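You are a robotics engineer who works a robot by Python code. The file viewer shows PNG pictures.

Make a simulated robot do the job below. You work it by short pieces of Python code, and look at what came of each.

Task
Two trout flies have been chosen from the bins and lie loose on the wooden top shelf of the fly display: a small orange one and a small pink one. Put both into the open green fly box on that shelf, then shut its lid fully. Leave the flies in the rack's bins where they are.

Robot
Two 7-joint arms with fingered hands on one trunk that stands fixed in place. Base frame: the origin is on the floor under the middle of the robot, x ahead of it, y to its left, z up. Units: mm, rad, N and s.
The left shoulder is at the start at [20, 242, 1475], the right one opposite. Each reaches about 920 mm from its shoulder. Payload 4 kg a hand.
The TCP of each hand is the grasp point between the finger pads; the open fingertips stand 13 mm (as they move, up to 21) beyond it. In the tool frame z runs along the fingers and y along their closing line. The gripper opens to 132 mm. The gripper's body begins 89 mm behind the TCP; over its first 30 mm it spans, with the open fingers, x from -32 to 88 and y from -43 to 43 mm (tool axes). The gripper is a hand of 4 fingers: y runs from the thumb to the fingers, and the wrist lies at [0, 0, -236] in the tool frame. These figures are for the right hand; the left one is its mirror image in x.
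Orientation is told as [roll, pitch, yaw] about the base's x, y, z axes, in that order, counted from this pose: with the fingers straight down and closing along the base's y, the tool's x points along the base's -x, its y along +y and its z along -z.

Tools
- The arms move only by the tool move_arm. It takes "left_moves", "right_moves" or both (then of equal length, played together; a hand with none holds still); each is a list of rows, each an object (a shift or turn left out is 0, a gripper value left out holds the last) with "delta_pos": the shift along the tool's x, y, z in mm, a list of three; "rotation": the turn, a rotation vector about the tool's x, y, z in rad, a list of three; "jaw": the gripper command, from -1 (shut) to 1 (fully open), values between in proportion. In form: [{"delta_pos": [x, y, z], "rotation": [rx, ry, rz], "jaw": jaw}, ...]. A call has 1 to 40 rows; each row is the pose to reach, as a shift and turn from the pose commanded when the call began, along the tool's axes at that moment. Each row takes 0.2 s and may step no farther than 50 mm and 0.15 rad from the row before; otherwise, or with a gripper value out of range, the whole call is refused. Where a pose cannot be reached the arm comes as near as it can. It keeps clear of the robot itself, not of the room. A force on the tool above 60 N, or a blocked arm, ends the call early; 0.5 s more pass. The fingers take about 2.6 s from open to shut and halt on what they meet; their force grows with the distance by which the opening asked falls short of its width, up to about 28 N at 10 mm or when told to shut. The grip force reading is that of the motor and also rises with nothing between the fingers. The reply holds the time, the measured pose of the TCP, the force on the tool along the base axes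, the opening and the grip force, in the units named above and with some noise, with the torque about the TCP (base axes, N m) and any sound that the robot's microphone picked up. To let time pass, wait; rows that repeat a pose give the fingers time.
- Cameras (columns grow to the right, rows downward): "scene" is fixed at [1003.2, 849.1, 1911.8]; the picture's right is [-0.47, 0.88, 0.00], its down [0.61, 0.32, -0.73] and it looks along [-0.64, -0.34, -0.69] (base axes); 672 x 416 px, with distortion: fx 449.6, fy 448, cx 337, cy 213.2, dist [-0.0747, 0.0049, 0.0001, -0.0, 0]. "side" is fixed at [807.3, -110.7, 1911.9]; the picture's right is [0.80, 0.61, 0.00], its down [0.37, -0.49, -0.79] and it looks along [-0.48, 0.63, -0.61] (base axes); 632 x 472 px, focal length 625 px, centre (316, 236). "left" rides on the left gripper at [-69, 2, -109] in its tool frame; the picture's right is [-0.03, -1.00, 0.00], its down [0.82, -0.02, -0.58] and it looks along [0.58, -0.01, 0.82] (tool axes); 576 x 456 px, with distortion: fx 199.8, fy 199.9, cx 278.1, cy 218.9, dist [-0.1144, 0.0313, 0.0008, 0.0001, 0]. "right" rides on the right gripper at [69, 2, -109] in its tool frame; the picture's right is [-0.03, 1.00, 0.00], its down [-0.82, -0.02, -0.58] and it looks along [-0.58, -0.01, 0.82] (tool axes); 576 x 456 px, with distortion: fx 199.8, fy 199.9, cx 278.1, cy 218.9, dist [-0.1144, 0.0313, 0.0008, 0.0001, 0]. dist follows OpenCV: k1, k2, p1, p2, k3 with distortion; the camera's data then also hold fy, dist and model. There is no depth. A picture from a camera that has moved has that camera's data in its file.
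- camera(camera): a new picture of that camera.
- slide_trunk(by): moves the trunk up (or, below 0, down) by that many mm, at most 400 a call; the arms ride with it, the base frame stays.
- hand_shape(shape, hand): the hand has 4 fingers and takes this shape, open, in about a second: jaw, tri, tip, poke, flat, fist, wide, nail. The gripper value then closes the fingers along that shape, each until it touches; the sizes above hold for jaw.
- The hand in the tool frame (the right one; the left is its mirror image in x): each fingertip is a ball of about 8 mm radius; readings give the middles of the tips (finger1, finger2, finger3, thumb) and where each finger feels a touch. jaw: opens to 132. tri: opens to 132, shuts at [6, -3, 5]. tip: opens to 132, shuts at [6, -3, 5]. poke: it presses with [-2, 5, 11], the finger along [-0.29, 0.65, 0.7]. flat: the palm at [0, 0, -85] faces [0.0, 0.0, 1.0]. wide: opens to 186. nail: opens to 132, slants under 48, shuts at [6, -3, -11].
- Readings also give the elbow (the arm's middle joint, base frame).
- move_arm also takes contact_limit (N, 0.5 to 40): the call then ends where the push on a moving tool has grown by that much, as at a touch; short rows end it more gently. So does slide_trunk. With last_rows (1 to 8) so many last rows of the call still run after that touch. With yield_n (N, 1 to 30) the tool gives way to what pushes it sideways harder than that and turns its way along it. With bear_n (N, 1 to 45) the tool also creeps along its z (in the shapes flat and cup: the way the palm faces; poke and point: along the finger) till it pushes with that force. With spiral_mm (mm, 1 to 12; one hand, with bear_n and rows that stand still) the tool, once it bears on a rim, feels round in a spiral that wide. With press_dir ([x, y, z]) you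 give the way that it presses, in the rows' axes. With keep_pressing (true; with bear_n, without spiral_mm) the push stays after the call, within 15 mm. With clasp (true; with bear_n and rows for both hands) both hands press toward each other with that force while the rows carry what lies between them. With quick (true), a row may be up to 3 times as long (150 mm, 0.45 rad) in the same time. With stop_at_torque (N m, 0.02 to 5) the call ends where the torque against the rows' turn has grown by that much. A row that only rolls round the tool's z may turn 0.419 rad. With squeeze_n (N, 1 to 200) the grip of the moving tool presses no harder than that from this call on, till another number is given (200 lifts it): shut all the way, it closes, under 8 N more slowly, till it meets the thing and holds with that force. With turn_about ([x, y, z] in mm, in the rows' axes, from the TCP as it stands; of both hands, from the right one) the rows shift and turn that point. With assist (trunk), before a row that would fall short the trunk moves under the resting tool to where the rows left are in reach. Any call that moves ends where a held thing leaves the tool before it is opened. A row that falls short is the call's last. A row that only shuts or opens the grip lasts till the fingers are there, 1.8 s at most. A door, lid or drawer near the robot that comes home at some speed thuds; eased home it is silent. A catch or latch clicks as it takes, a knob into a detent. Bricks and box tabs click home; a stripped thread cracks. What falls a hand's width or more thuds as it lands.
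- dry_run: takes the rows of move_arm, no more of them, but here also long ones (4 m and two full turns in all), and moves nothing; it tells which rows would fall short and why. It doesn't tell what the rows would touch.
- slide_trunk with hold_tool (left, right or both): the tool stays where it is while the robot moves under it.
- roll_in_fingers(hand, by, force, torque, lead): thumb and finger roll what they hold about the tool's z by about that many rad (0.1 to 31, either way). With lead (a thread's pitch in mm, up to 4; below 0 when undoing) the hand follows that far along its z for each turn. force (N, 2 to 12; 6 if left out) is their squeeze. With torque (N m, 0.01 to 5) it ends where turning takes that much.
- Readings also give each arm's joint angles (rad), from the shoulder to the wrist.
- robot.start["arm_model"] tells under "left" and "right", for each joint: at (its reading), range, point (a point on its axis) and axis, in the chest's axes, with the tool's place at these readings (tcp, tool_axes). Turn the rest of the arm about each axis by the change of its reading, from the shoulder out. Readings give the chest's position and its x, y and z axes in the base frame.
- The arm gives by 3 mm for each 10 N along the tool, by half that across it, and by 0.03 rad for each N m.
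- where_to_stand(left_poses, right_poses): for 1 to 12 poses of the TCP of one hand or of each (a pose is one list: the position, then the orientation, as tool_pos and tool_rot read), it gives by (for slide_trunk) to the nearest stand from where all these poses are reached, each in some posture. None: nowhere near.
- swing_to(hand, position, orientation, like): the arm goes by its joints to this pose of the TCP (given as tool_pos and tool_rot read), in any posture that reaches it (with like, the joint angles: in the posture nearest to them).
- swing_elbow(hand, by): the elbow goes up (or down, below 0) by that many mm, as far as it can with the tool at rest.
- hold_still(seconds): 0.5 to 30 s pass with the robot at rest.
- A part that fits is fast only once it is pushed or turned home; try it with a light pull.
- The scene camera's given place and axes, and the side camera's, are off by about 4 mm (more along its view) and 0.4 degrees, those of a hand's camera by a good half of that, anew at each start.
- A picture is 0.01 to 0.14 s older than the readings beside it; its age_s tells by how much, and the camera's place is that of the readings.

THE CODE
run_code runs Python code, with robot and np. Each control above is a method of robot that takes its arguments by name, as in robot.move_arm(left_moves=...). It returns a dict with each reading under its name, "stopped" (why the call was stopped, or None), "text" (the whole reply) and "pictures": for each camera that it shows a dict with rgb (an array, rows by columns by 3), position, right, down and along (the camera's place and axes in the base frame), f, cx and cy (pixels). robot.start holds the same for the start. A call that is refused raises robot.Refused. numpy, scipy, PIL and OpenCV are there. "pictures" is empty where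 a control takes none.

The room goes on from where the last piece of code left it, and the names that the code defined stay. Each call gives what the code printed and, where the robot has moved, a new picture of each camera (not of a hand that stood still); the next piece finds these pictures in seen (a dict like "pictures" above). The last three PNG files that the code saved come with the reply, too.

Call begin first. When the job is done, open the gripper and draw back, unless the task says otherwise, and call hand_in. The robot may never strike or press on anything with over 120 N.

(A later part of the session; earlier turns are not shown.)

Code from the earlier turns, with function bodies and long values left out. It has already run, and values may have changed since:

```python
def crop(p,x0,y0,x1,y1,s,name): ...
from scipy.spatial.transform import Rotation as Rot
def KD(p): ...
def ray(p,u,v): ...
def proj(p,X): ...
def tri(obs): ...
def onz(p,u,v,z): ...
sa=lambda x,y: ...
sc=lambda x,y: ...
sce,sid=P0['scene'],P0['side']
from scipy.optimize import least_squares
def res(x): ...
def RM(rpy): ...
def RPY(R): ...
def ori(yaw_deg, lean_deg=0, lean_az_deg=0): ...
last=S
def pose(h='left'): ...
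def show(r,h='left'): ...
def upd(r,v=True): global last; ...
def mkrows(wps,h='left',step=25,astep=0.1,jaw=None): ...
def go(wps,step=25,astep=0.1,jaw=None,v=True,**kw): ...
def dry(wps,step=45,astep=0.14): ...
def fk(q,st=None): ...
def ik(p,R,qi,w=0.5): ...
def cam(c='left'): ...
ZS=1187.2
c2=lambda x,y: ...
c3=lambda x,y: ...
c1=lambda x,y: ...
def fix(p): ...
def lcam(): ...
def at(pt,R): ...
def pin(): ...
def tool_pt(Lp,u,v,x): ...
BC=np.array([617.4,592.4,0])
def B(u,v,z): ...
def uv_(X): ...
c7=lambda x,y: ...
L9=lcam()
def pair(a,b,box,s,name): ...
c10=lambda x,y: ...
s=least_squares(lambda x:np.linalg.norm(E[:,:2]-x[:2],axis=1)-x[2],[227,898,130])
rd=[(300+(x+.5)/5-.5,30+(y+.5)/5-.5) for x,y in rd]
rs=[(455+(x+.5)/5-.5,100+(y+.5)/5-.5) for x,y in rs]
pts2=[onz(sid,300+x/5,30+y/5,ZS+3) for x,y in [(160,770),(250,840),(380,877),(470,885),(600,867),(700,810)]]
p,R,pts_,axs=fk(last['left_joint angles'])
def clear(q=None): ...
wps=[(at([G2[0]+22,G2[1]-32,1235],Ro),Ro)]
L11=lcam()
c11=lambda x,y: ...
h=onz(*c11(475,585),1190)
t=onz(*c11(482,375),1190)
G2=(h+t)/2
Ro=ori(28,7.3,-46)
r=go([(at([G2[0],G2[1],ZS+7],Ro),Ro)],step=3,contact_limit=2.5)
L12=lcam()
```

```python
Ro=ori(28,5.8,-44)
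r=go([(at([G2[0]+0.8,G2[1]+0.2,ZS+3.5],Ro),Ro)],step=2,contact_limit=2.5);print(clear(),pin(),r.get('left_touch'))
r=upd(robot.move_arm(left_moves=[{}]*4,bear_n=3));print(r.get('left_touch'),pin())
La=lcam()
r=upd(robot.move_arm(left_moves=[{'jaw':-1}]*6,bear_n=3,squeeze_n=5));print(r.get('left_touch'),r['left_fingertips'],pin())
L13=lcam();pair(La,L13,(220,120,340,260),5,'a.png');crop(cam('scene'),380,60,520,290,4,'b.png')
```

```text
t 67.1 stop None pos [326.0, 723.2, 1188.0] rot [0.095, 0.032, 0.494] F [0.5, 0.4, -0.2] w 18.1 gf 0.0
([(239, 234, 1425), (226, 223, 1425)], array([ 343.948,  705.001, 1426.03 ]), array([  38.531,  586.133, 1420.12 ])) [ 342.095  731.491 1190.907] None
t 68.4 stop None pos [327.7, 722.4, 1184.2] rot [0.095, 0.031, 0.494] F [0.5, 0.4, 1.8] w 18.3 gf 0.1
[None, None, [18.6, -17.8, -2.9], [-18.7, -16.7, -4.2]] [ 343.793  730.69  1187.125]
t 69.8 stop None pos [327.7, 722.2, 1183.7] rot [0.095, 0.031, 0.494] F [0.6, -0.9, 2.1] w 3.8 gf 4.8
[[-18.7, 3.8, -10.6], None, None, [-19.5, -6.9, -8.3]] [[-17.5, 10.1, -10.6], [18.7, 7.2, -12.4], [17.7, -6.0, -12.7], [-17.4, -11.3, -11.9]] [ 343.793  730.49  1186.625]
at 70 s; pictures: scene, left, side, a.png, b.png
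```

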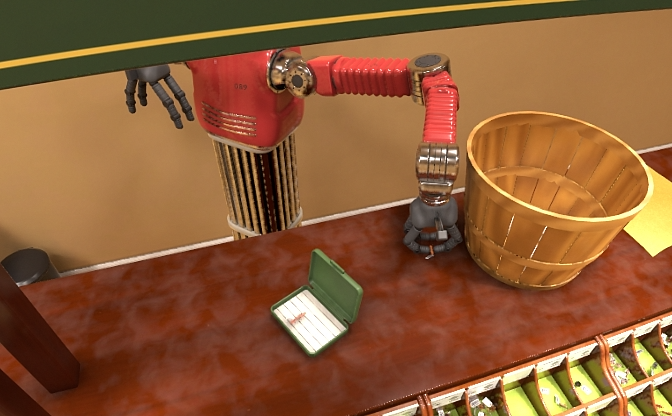

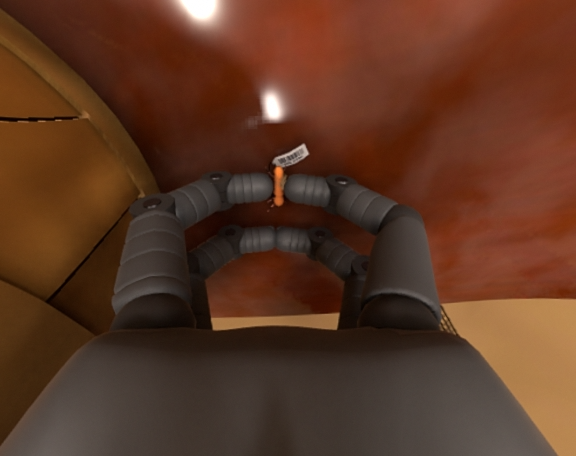

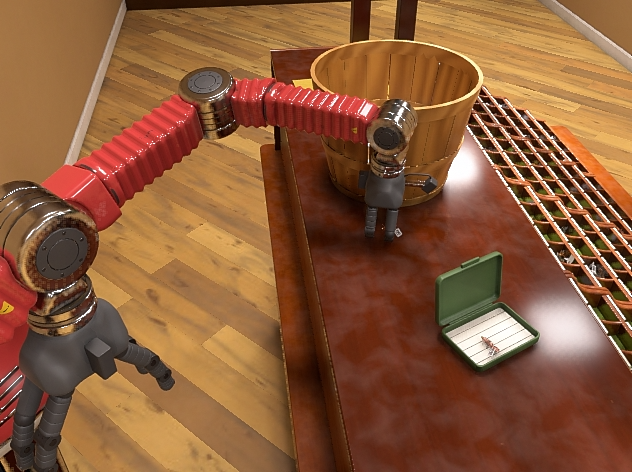

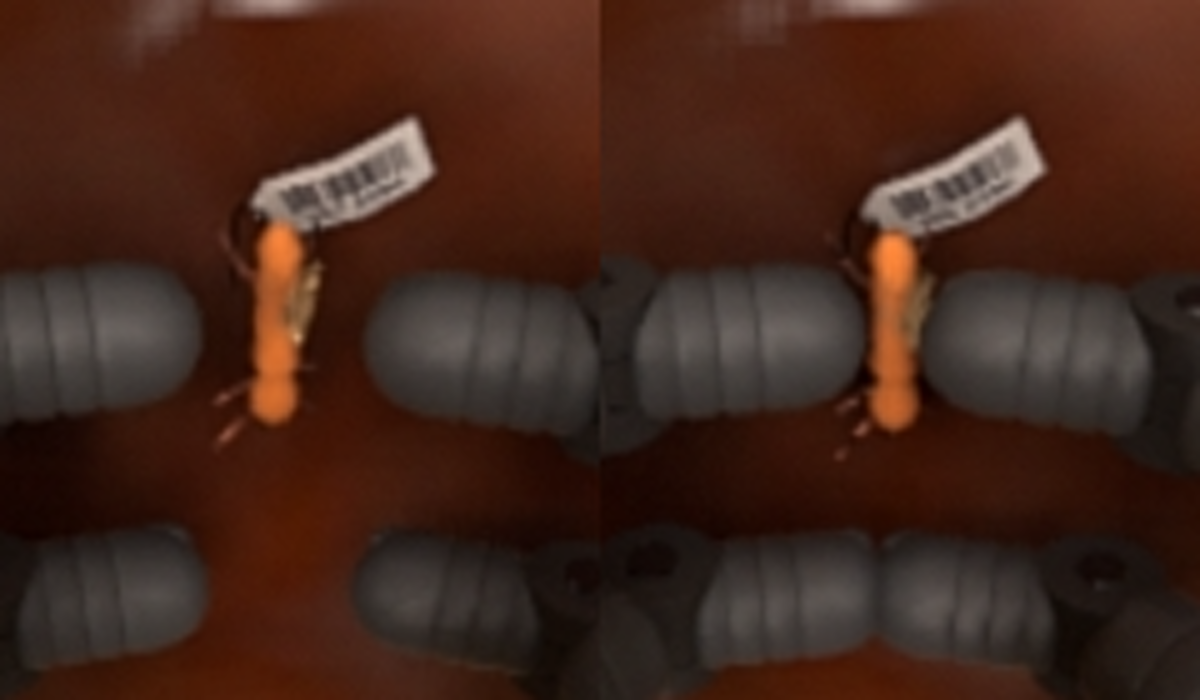

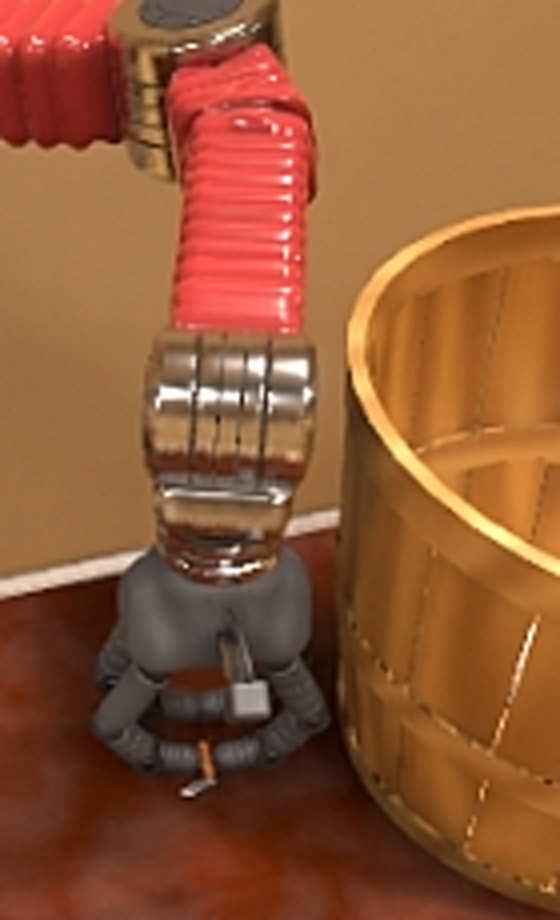

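```python
p,R=pose();AW=np.array([0.58,-0.81,0])
r=go([(p+[0,0,8]+1.5*AW,None),(p+[0,0,24]+10*AW,None),(p+[0,0,40]+45*AW,None)],step=8);print(r.get('left_touch'))
L14=lcam();crop(L14,200,110,360,270,6,'a.png')
crop(cam('side'),425,235,555,385,6,'b.png');crop(cam('scene'),255,235,380,370,6,'c.png')
```

```text
t 72.4 stop None pos [353.4, 686.9, 1221.7] rot [0.095, 0.032, 0.494] F [0.5, 0.0, -0.3] w 3.1 gf 4.9
[[-18.9, 3.8, -8.4], None, None, [-18.9, -5.7, -9.0]]
at 72 s; pictures: scene, left, side, a.png, b.png, c.png
```

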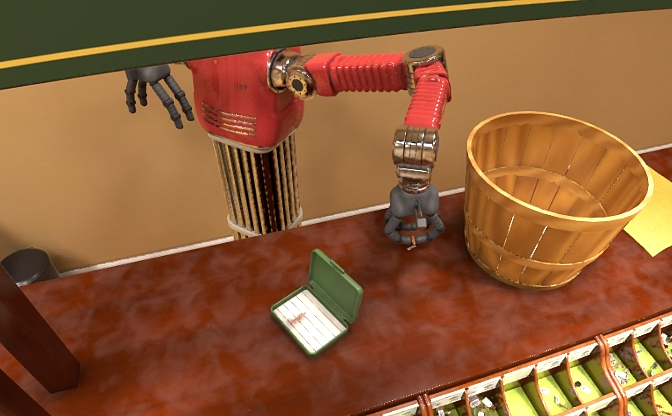

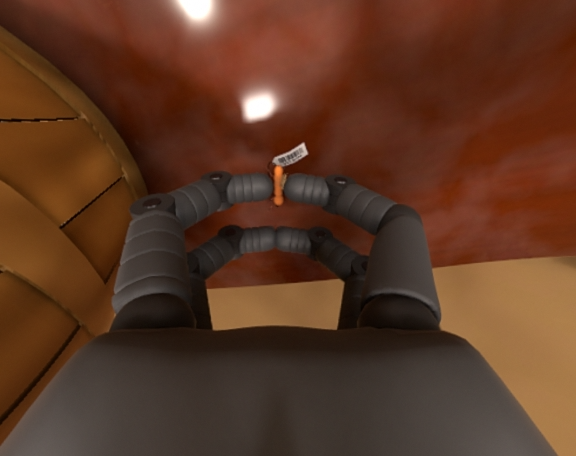

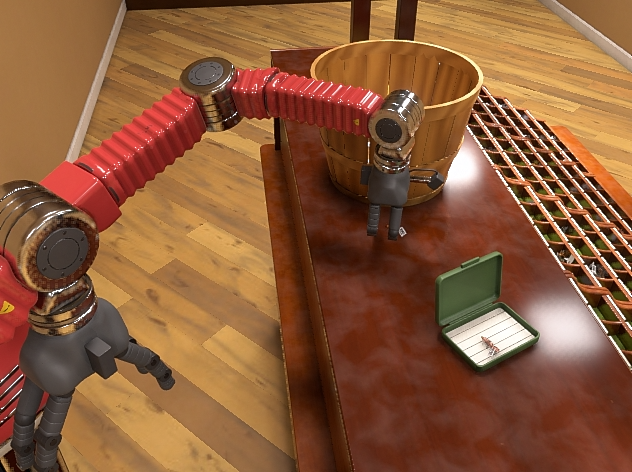

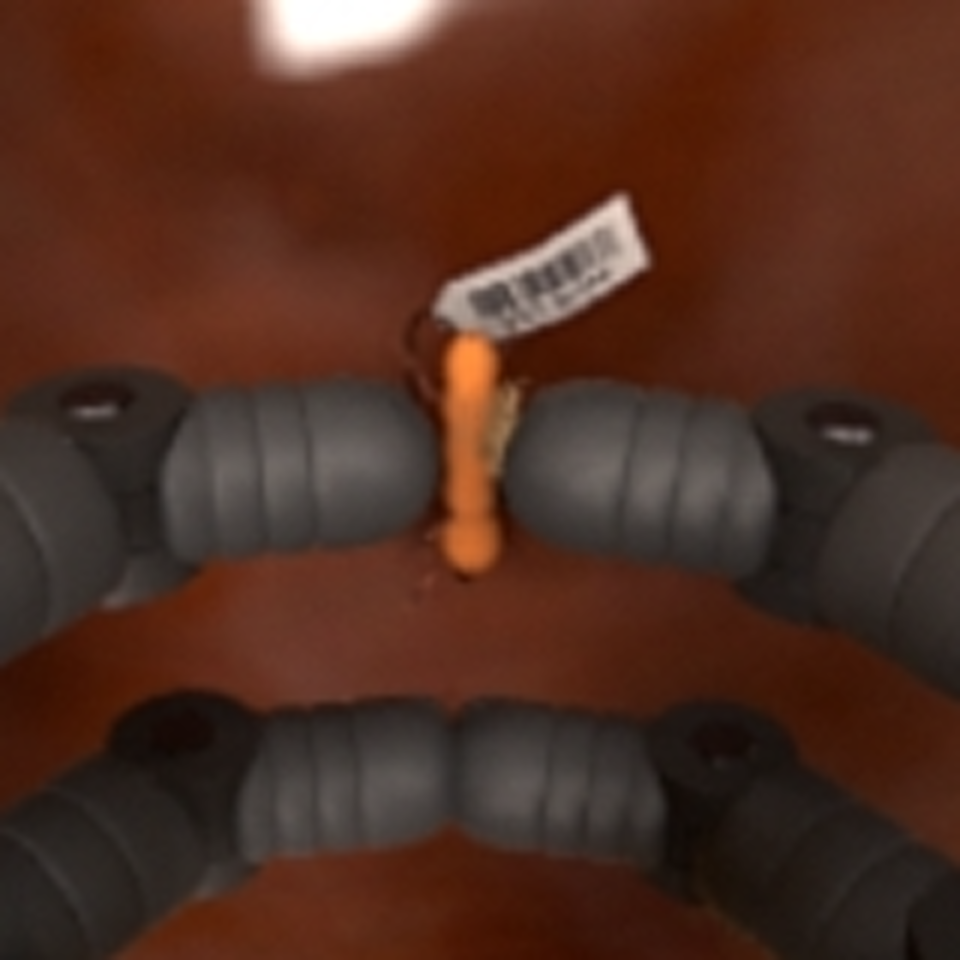

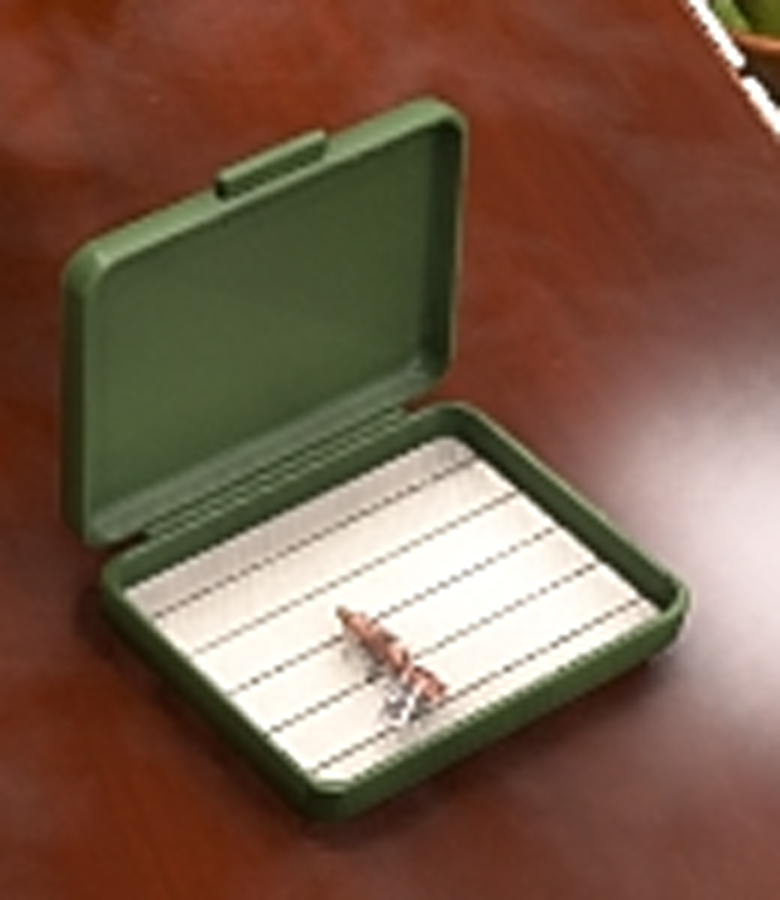

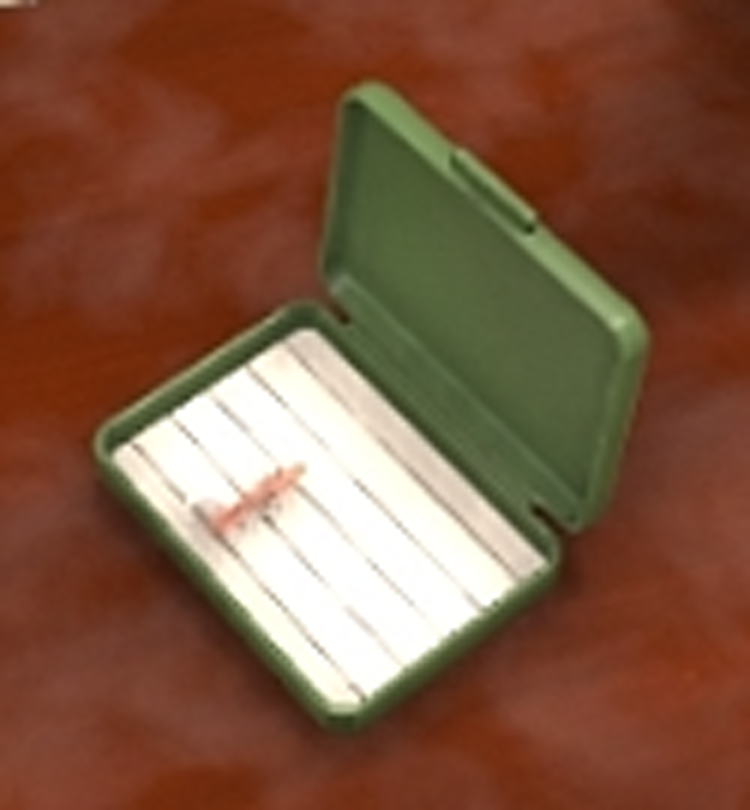

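```python
c9=lambda x,y:(L9,120+(x+.5)/3-.5,80+(y+.5)/3-.5)
def boxfit(fr,near,far,z=1203):
    f=np.array([onz(*q,z) for q in fr]);u=f[0]-f[-1];u/=np.linalg.norm(u);v=np.array([u[1],-u[0],0])
    un=np.mean([onz(*q,z)@u for q in near]);uf=np.mean([onz(*q,z)@u for q in far]);vf=np.mean(f@v)
    c=u*(un+uf)/2+v*(vf-45);print('width',uf-un,'centre',c,'az',np.degrees(np.arctan2(v[1],v[0])))
    return c,u,v
BC0=BC.copy()
BC,U,V=boxfit([c9(260,124),c9(660,156)],[c9(712,225),c9(662,405)],[c9(199,190),c9(212,265)])
print('pink',uv_(onz(*c9(498,322),1198)),uv_(onz(*c9(506,200),1198)))
yb=np.degrees(np.arctan2(V[1],V[0]))
Rb=ori(yb,9,yb-90-8)
Rm=ori(5,7,280)
wps=[([400,580,1240],ori(20,6,300)),([470,440,1245],Rm),(at(B(-150,25,1250),Rb),Rb)]
dry(wps+[(at(B(-70,20,1240),Rb),Rb),(at(B(18,12,1235),Rb),Rb),(at(B(18,10,1204),Rb),Rb)])
r=go(wps,step=14,astep=0.06);print(r.get('left_touch'),r['left_joint angles'])
```

```text
width 128.89662822031983 centre [617.552 586.171   0.   ] az -21.69152551219119
pink [ -14.75    -3.994 1198.   ] [ -13.923   29.93  1198.   ]
every row is in reach
left fingertips at the last pose, as now bent (base frame): [[636.0, 606.0, 1215.0], [601.0, 617.0, 1214.0], [596.0, 605.0, 1212.0], [628.0, 587.0, 1211.0]]
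t 78.7 stop None pos [568.0, 443.2, 1246.6] rot [0.159, -0.025, -0.38] F [0.1, -0.2, 0.0] w 3.1 gf 5.1
[[-18.8, 4.7, -8.9], None, None, [-18.1, -4.9, -10.2]] [-0.73, 2.405, 0.572, 1.349, -1.075, 1.353, -1.667]
at 79 s; pictures: scene, left, side
```

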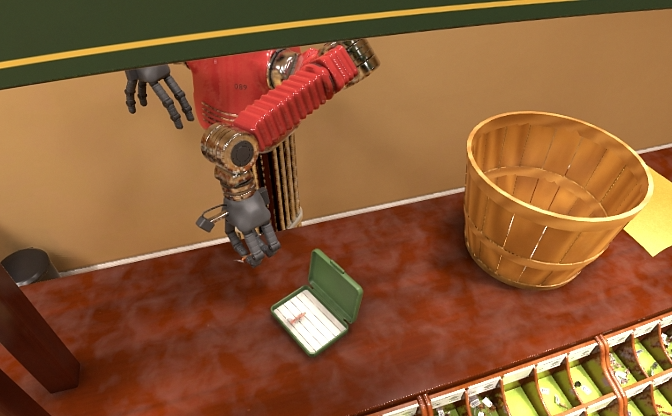

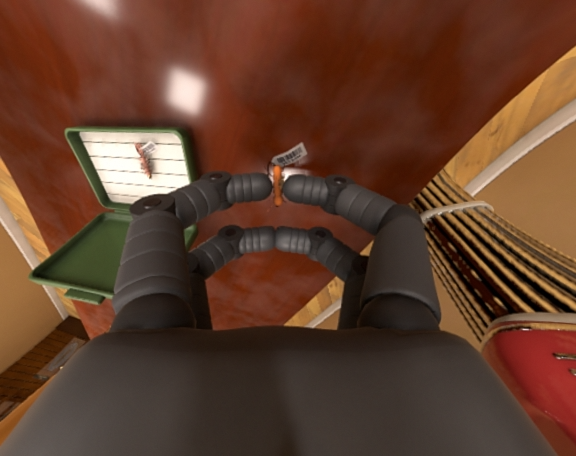

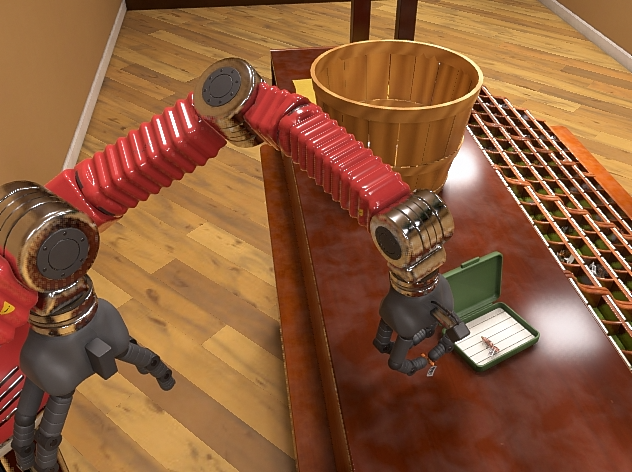

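```python
L15=fix(seen['left'])
r=go([(at(B(-70,20,1242),Rb),Rb),(at(B(18,13,1232),Rb),Rb)],step=12);print(uv_(pin()),r.get('left_touch'),r['left_joint angles'])
r=go([(at(B(19,10,1205),Rb),Rb)],step=3,contact_limit=2);print(uv_(pin()),r.get('left_touch'),r['left_joint angles'])
L16=lcam();crop(L16,120,80,440,320,3,'a.png');crop(cam('side'),425,235,555,385,6,'b.png')
```

```text
t 82.2 stop None pos [618.7, 605.4, 1226.8] rot [0.157, -0.019, -0.379] F [-0.3, 0.2, -0.1] w 2.8 gf 5.0
[  17.737   11.89  1230.598] [[-18.0, 4.2, -9.0], None, None, [-19.7, -5.2, -9.2]] [-1.154, 2.501, 0.641, 0.429, -0.937, 1.489, -2.299]
t 84.4 stop None pos [618.8, 608.2, 1201.3] rot [0.15, -0.023, -0.379] F [-0.6, 0.5, -1.3] w 2.8 gf 5.1
[  20.4     10.933 1205.174] [[-18.9, 4.2, -10.0], None, None, [-19.2, -4.8, -9.0]] [-1.155, 2.464, 0.632, 0.513, -0.937, 1.428, -2.265]
at 84 s; pictures: scene, left, side, a.png, b.png
```

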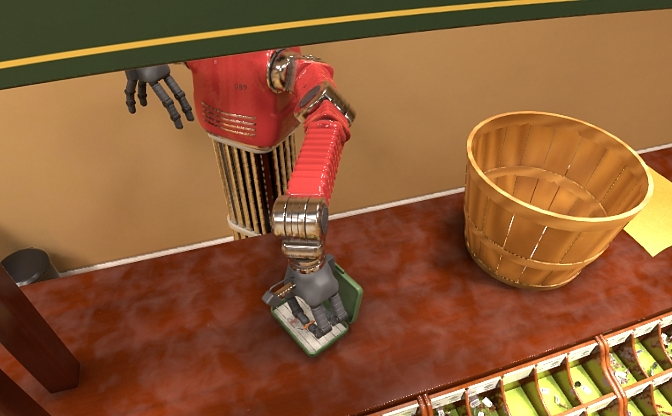

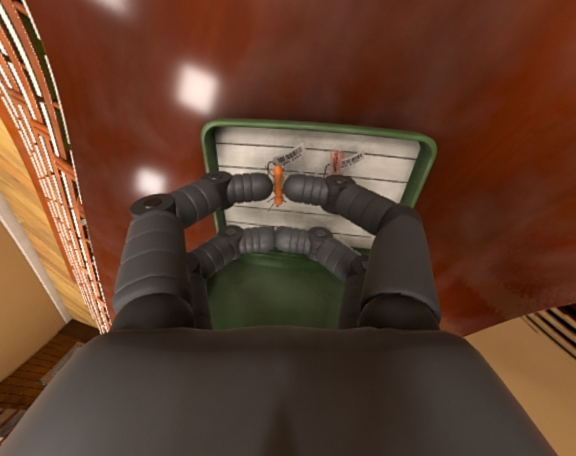

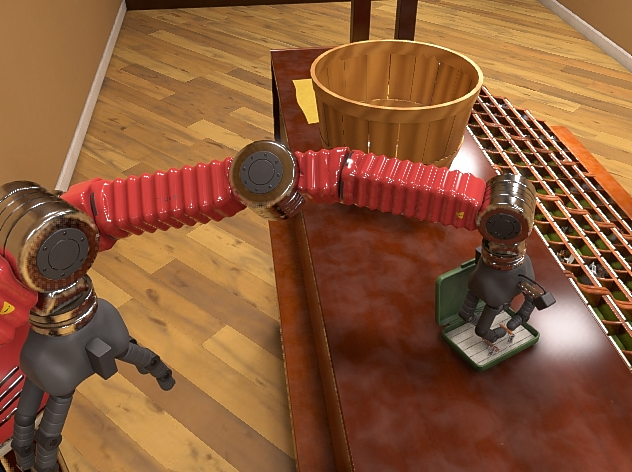

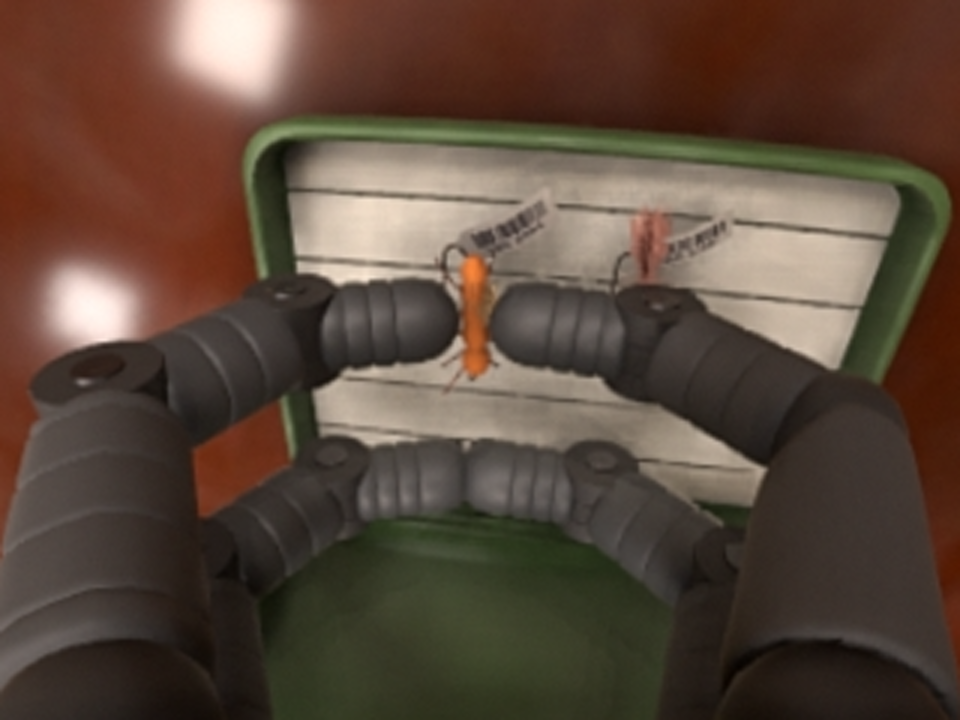

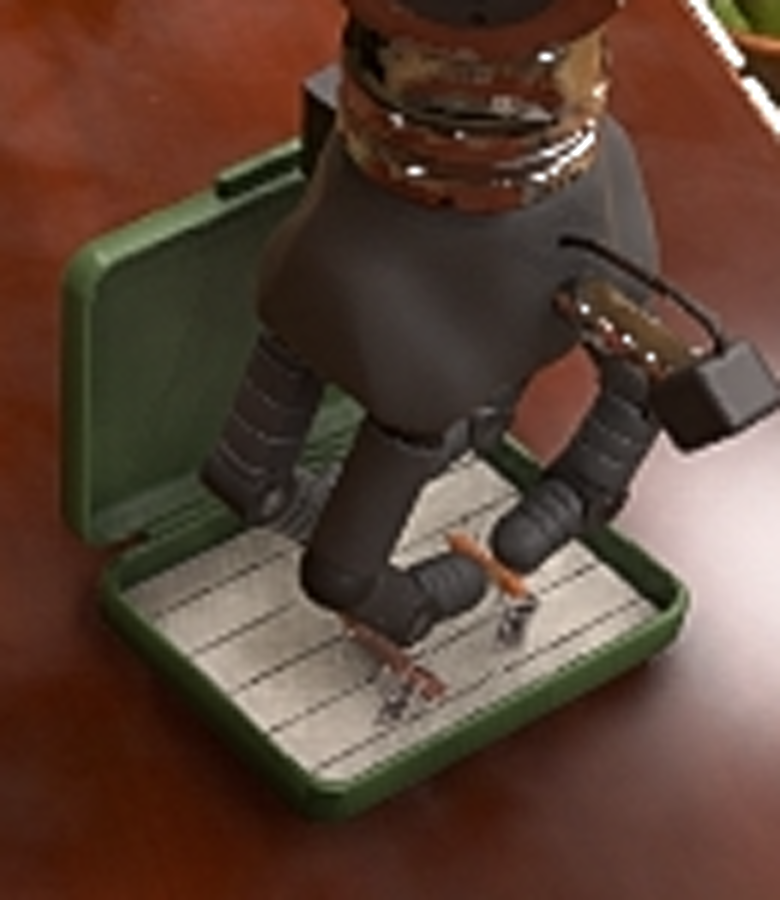

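```python
r=go([(at(B(19.5,10.5,1202),Rb),Rb)],step=1.5,contact_limit=2)
r=upd(robot.move_arm(left_moves=[{'jaw':-0.85},{'jaw':-0.7},{'jaw':-0.7},{'jaw':-0.7}]));print(r.get('left_touch'))
La=lcam()
r=go([(at(B(17,12,1220),Rb),Rb),(at(B(5,16,1245),Rb),Rb)],step=6)
Lb=lcam();pair(La,Lb,(190,100,400,260),3,'a.png')
r=go([(at(B(-140,25,1255),Rb),Rb)],step=15)
L17=lcam();crop(L17,10,90,230,330,4,'b.png');crop(cam('scene'),255,235,380,370,6,'c.png')
```

```text
t 85.9 stop stopped in row 3 (left hand): the force on the tool changed by as much as was asked; the commanded pose now lies on the row's line, as far along as the tool got pos [618.9, 607.3, 1200.5] rot [0.155, -0.017, -0.39] F [0.7, 0.5, 1.2] w 2.7 gf 5.0
t 88.2 stop None pos [617.3, 607.0, 1201.9] rot [0.156, -0.02, -0.389] F [0.6, 0.1, 3.8] w 20.7 gf 0.0
[None, None, None, [-20.5, -36.2, -8.6]]
t 90.4 stop None pos [618.6, 591.3, 1238.1] rot [0.161, -0.024, -0.38] F [1.0, 0.3, 0.2] w 19.7 gf 0.0
t 92.8 stop None pos [573.3, 455.0, 1253.3] rot [0.155, -0.02, -0.377] F [0.4, 0.2, 0.2] w 19.8 gf 0.0
at 93 s; pictures: scene, left, side, a.png, b.png, c.png
```

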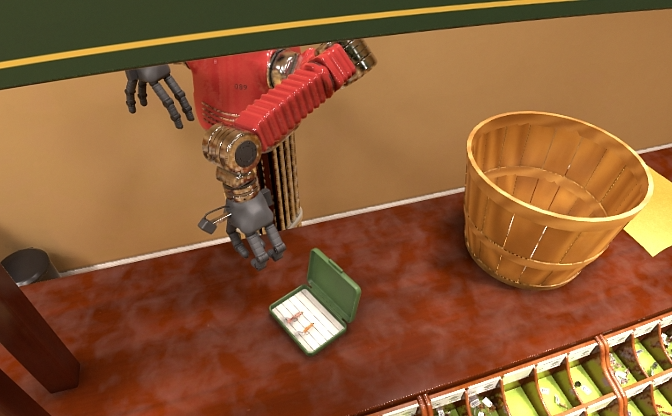

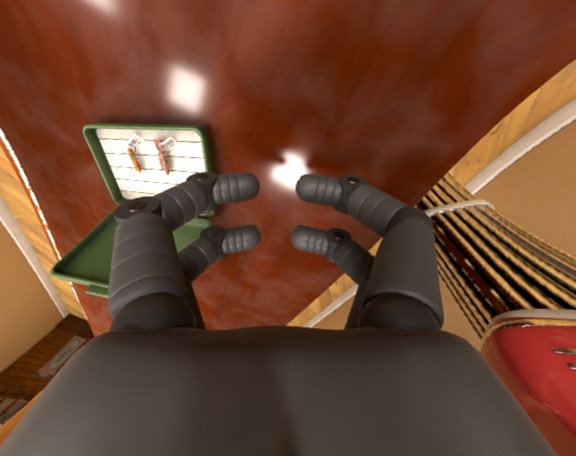

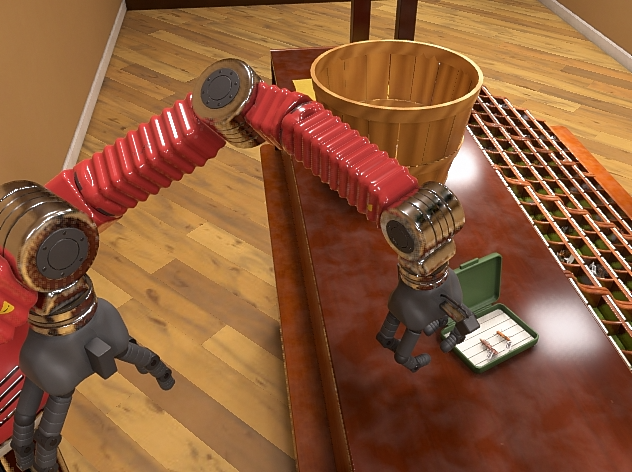

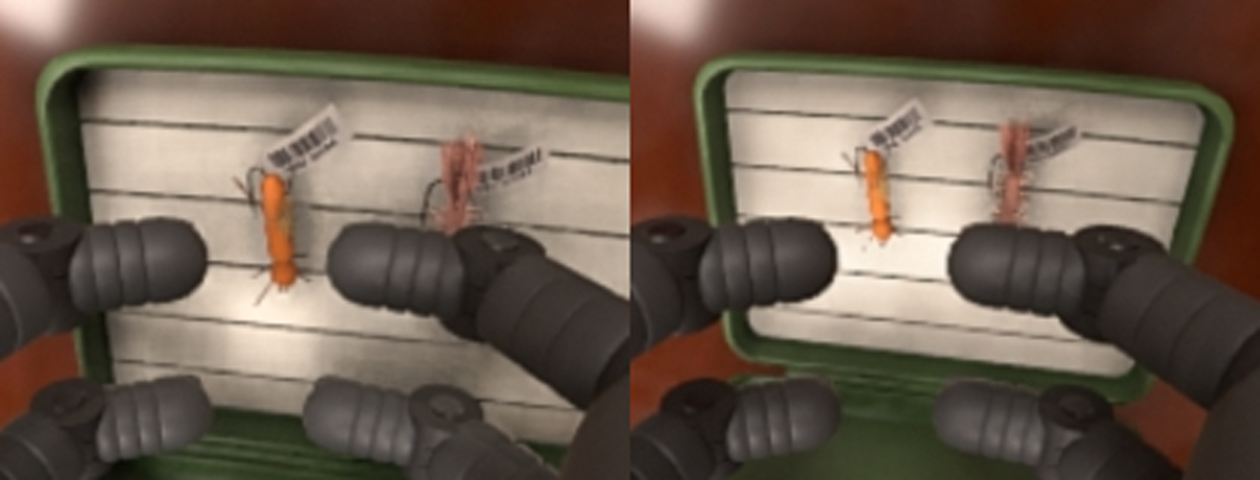

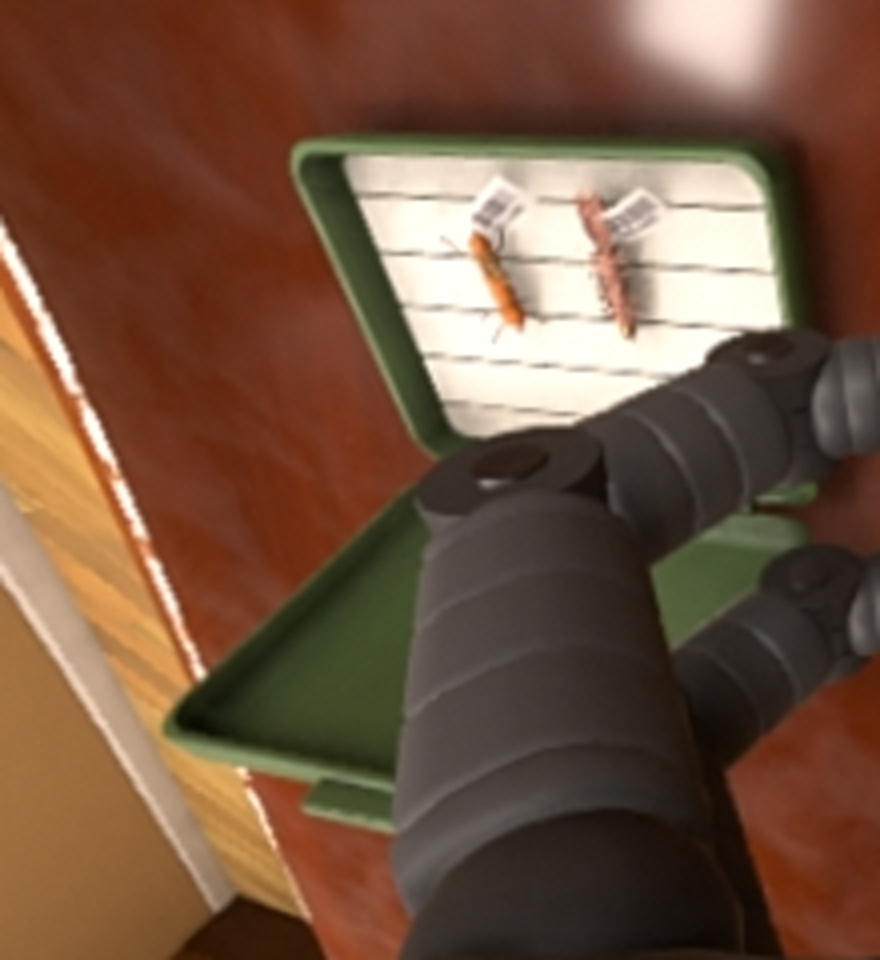

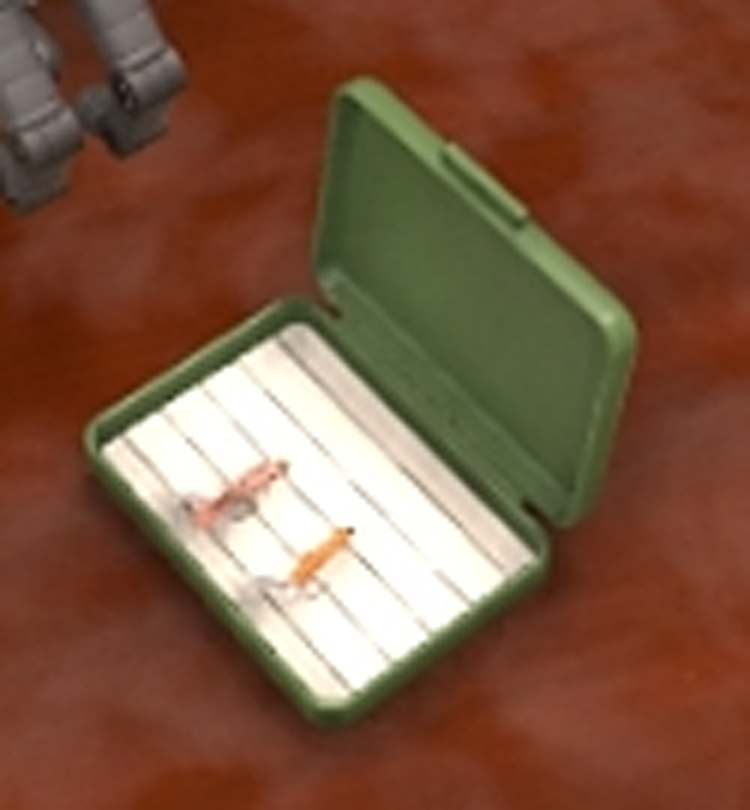

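```python
c17=lambda x,y:(L17,10+(x+.5)/4-.5,90+(y+.5)/4-.5)
BC,U,V=boxfit([c17(330,135),c17(720,140)],[c17(800,250),c17(813,480)],[c17(292,170),c17(415,440)])
yb=np.degrees(np.arctan2(V[1],V[0]))
BALL=np.array([-18,0,-11.5])
def lidR(back,side):
    return Rot.from_rotvec(-U*np.radians(back)).as_matrix()@Rot.from_rotvec(V*np.radians(side)).as_matrix()@ori(yb)
def lidwp(th,back,side,s=74,n=22.5,u=0):
    a=np.radians(th);R=lidR(back,side)
    c=B(u,-47+s*np.cos(a)-n*np.sin(a),1204+s*np.sin(a)+n*np.cos(a))
    return (c-R@BALL,R)
def ball():
    p,R=pose();return uv_(p+R@BALL)
R1=lidR(20,5);print(-R1[:,2]@U,-R1[:,2]@V)
wps=[(B(-150,-115,1275)-R1@BALL,R1),(B(0,-115,1272)-R1@BALL,R1)]
arc=[lidwp(th,np.interp(th,[0,60,105],[0,14,20]),np.interp(th,[0,60,105],[12,8,5])) for th in range(105,-1,-15)]
dry(wps+arc)
r=go(wps,step=14,astep=0.06,jaw=-0.95);print(ball(),r['left_joint angles'],clear())
L18=lcam();crop(L18,100,40,460,330,3,'a.png');crop(cam('side'),385,175,555,385,5,'b.png');crop(cam('scene'),255,185,420,370,5,'c.png')
```

```text
width 130.04009024688435 centre [617.013 580.654   0.   ] az -21.802962778370894
-0.08715574274765814 -0.34071865342161
every row is in reach
left fingertips at the last pose, as now bent (base frame): [[648.0, 587.0, 1229.0], [615.0, 600.0, 1229.0], [602.0, 567.0, 1222.0], [635.0, 554.0, 1222.0]]
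t 97.4 stop None pos [498.0, 627.5, 1252.4] rot [0.081, -0.349, -0.384] F [0.9, 0.4, -0.6] w 3.3 gf 0.1
[  -1.684 -114.907 1269.327] [-0.342, 1.916, 0.351, 1.319, -1.152, 1.283, -2.073] ([(331, 302, 1463), (319, 291, 1463)], array([ 413.633,  640.671, 1474.814]), array([  94.368,  571.999, 1446.552]))
at 97 s; pictures: scene, left, side, a.png, b.png, c.png
```

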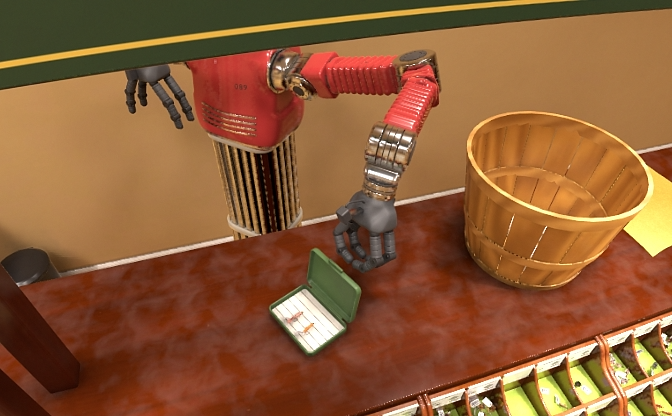

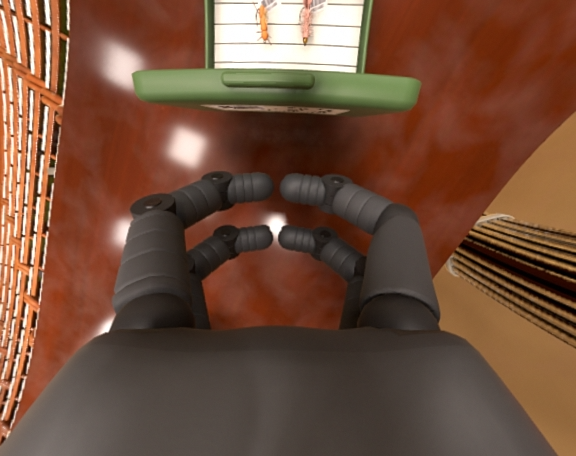

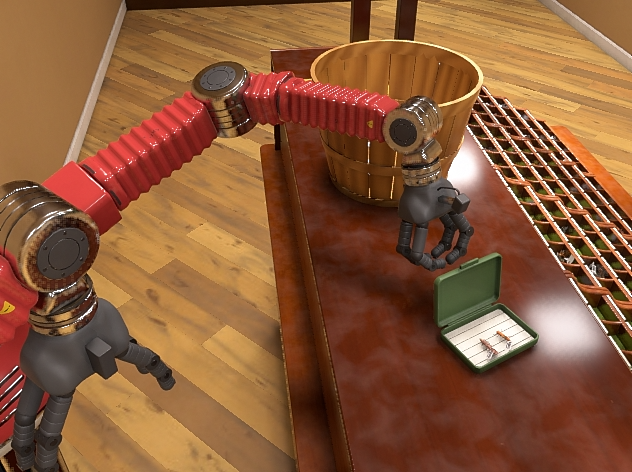

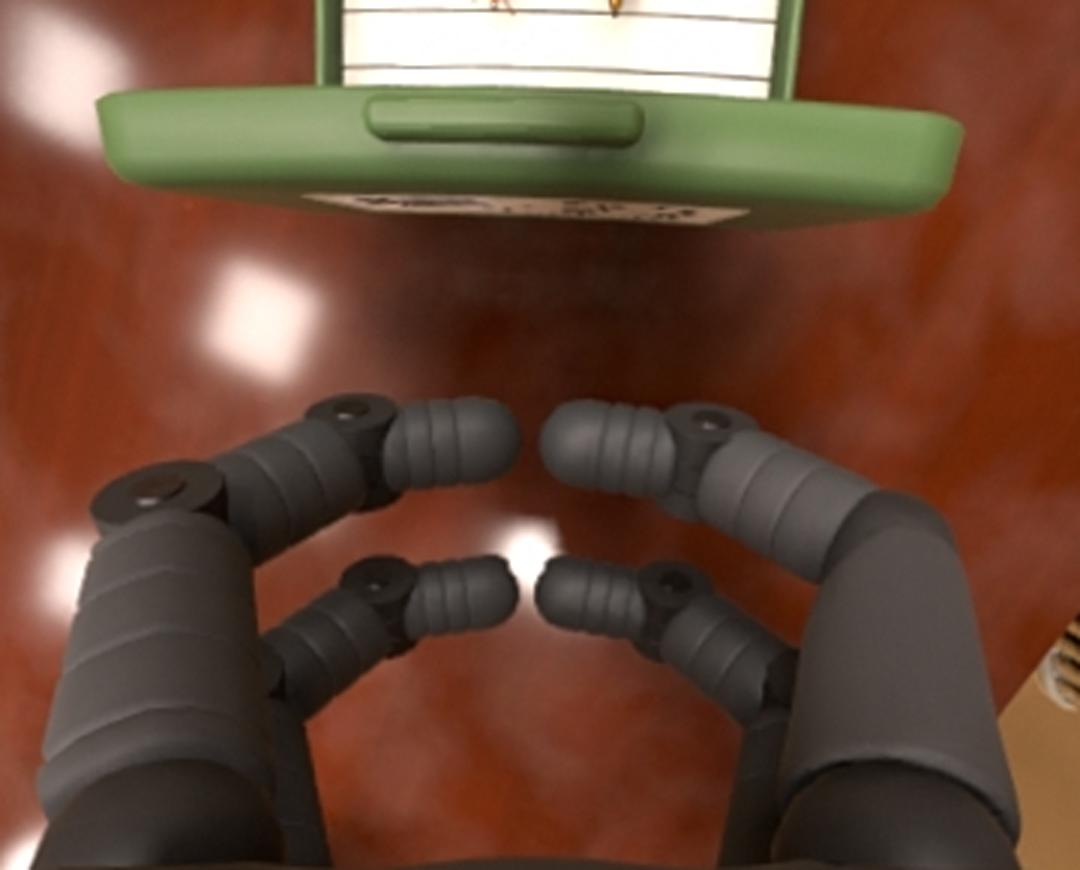

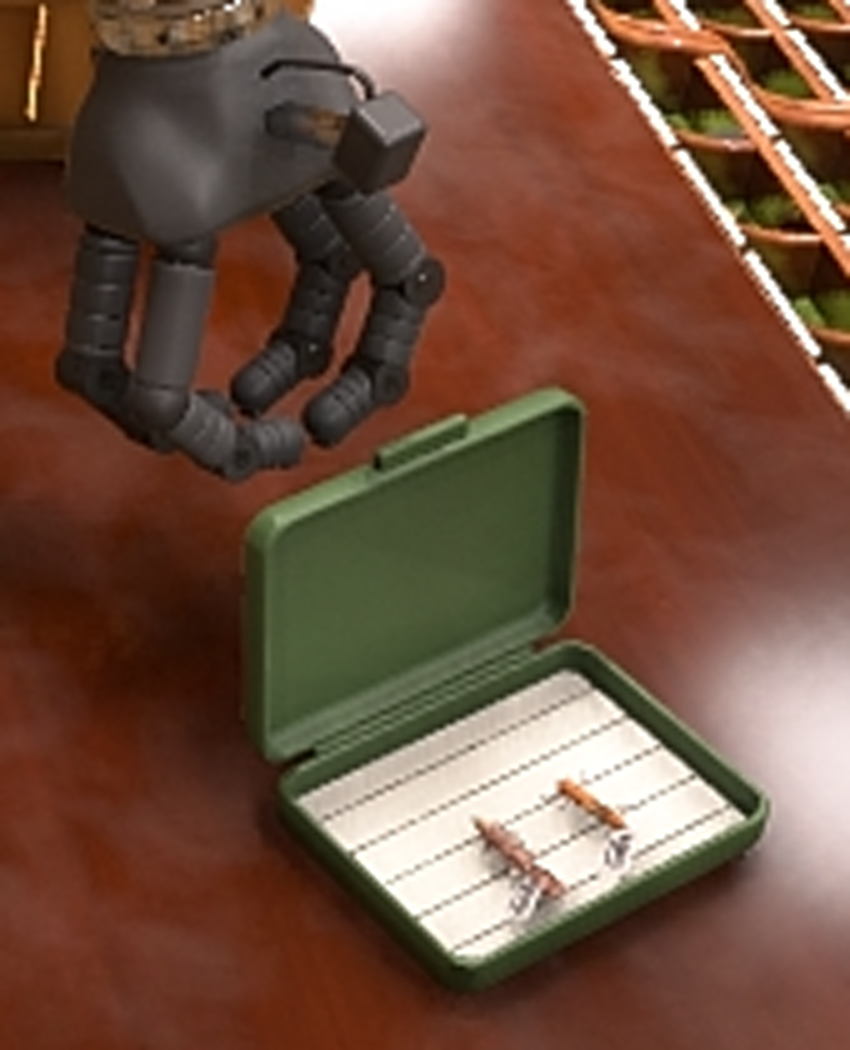

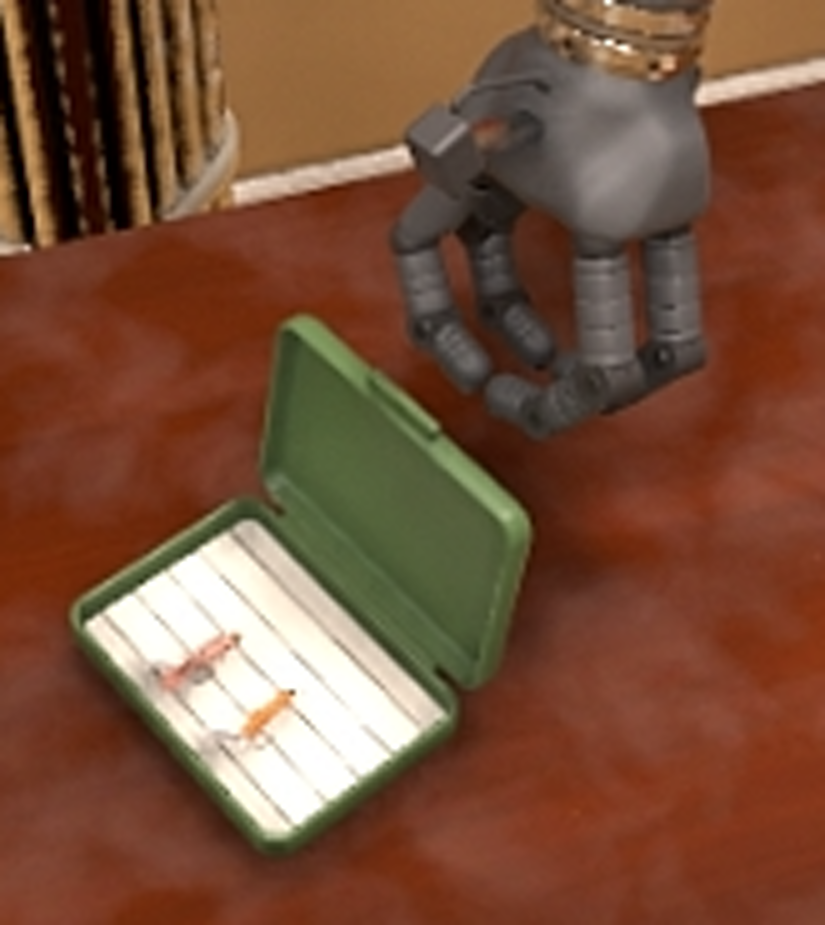

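```python
c18=lambda x,y:(L18,100+(x+.5)/3-.5,40+(y+.5)/3-.5)
print(uv_(onz(*c18(680,95),1291)),uv_(onz(*c18(680,195),1287)),uv_(onz(*c18(97,100),1285)),uv_(onz(*c18(963,127),1285)))
def W(th,s=74,n=23,u=0): return lidwp(th,np.interp(th,[0,60,105],[0,14,20]),np.interp(th,[0,60,105],[11,6,3]),s,n,u)
r=go([W(110,77)],step=6);print(ball())
r=go([W(th,np.interp(th,[80,107],[72,77])) for th in np.arange(107,81,-2.5)],step=6,contact_limit=3);print(ball(),r.get('left_touch'))
crop(cam('side'),385,175,555,385,5,'b.png');crop(cam('scene'),255,185,420,370,5,'c.png')
```

```text
[ -20.14   -66.318 1291.   ] [ -21.728  -77.841 1287.   ] [  67.652  -64.141 1285.   ] [ -61.443  -65.186 1285.   ]
t 98.6 stop None pos [517.3, 622.7, 1254.0] rot [0.061, -0.353, -0.374] F [0.3, 0.7, 0.2] w 3.3 gf 0.1
[   1.387  -95.271 1270.994]
t 101.2 stop None pos [549.5, 609.2, 1260.0] rot [0.07, -0.295, -0.382] F [0.2, -0.3, 0.8] w 3.3 gf 0.0
[   0.604  -59.4   1276.21 ] None
at 101 s; pictures: scene, left, side, b.png, c.png
```

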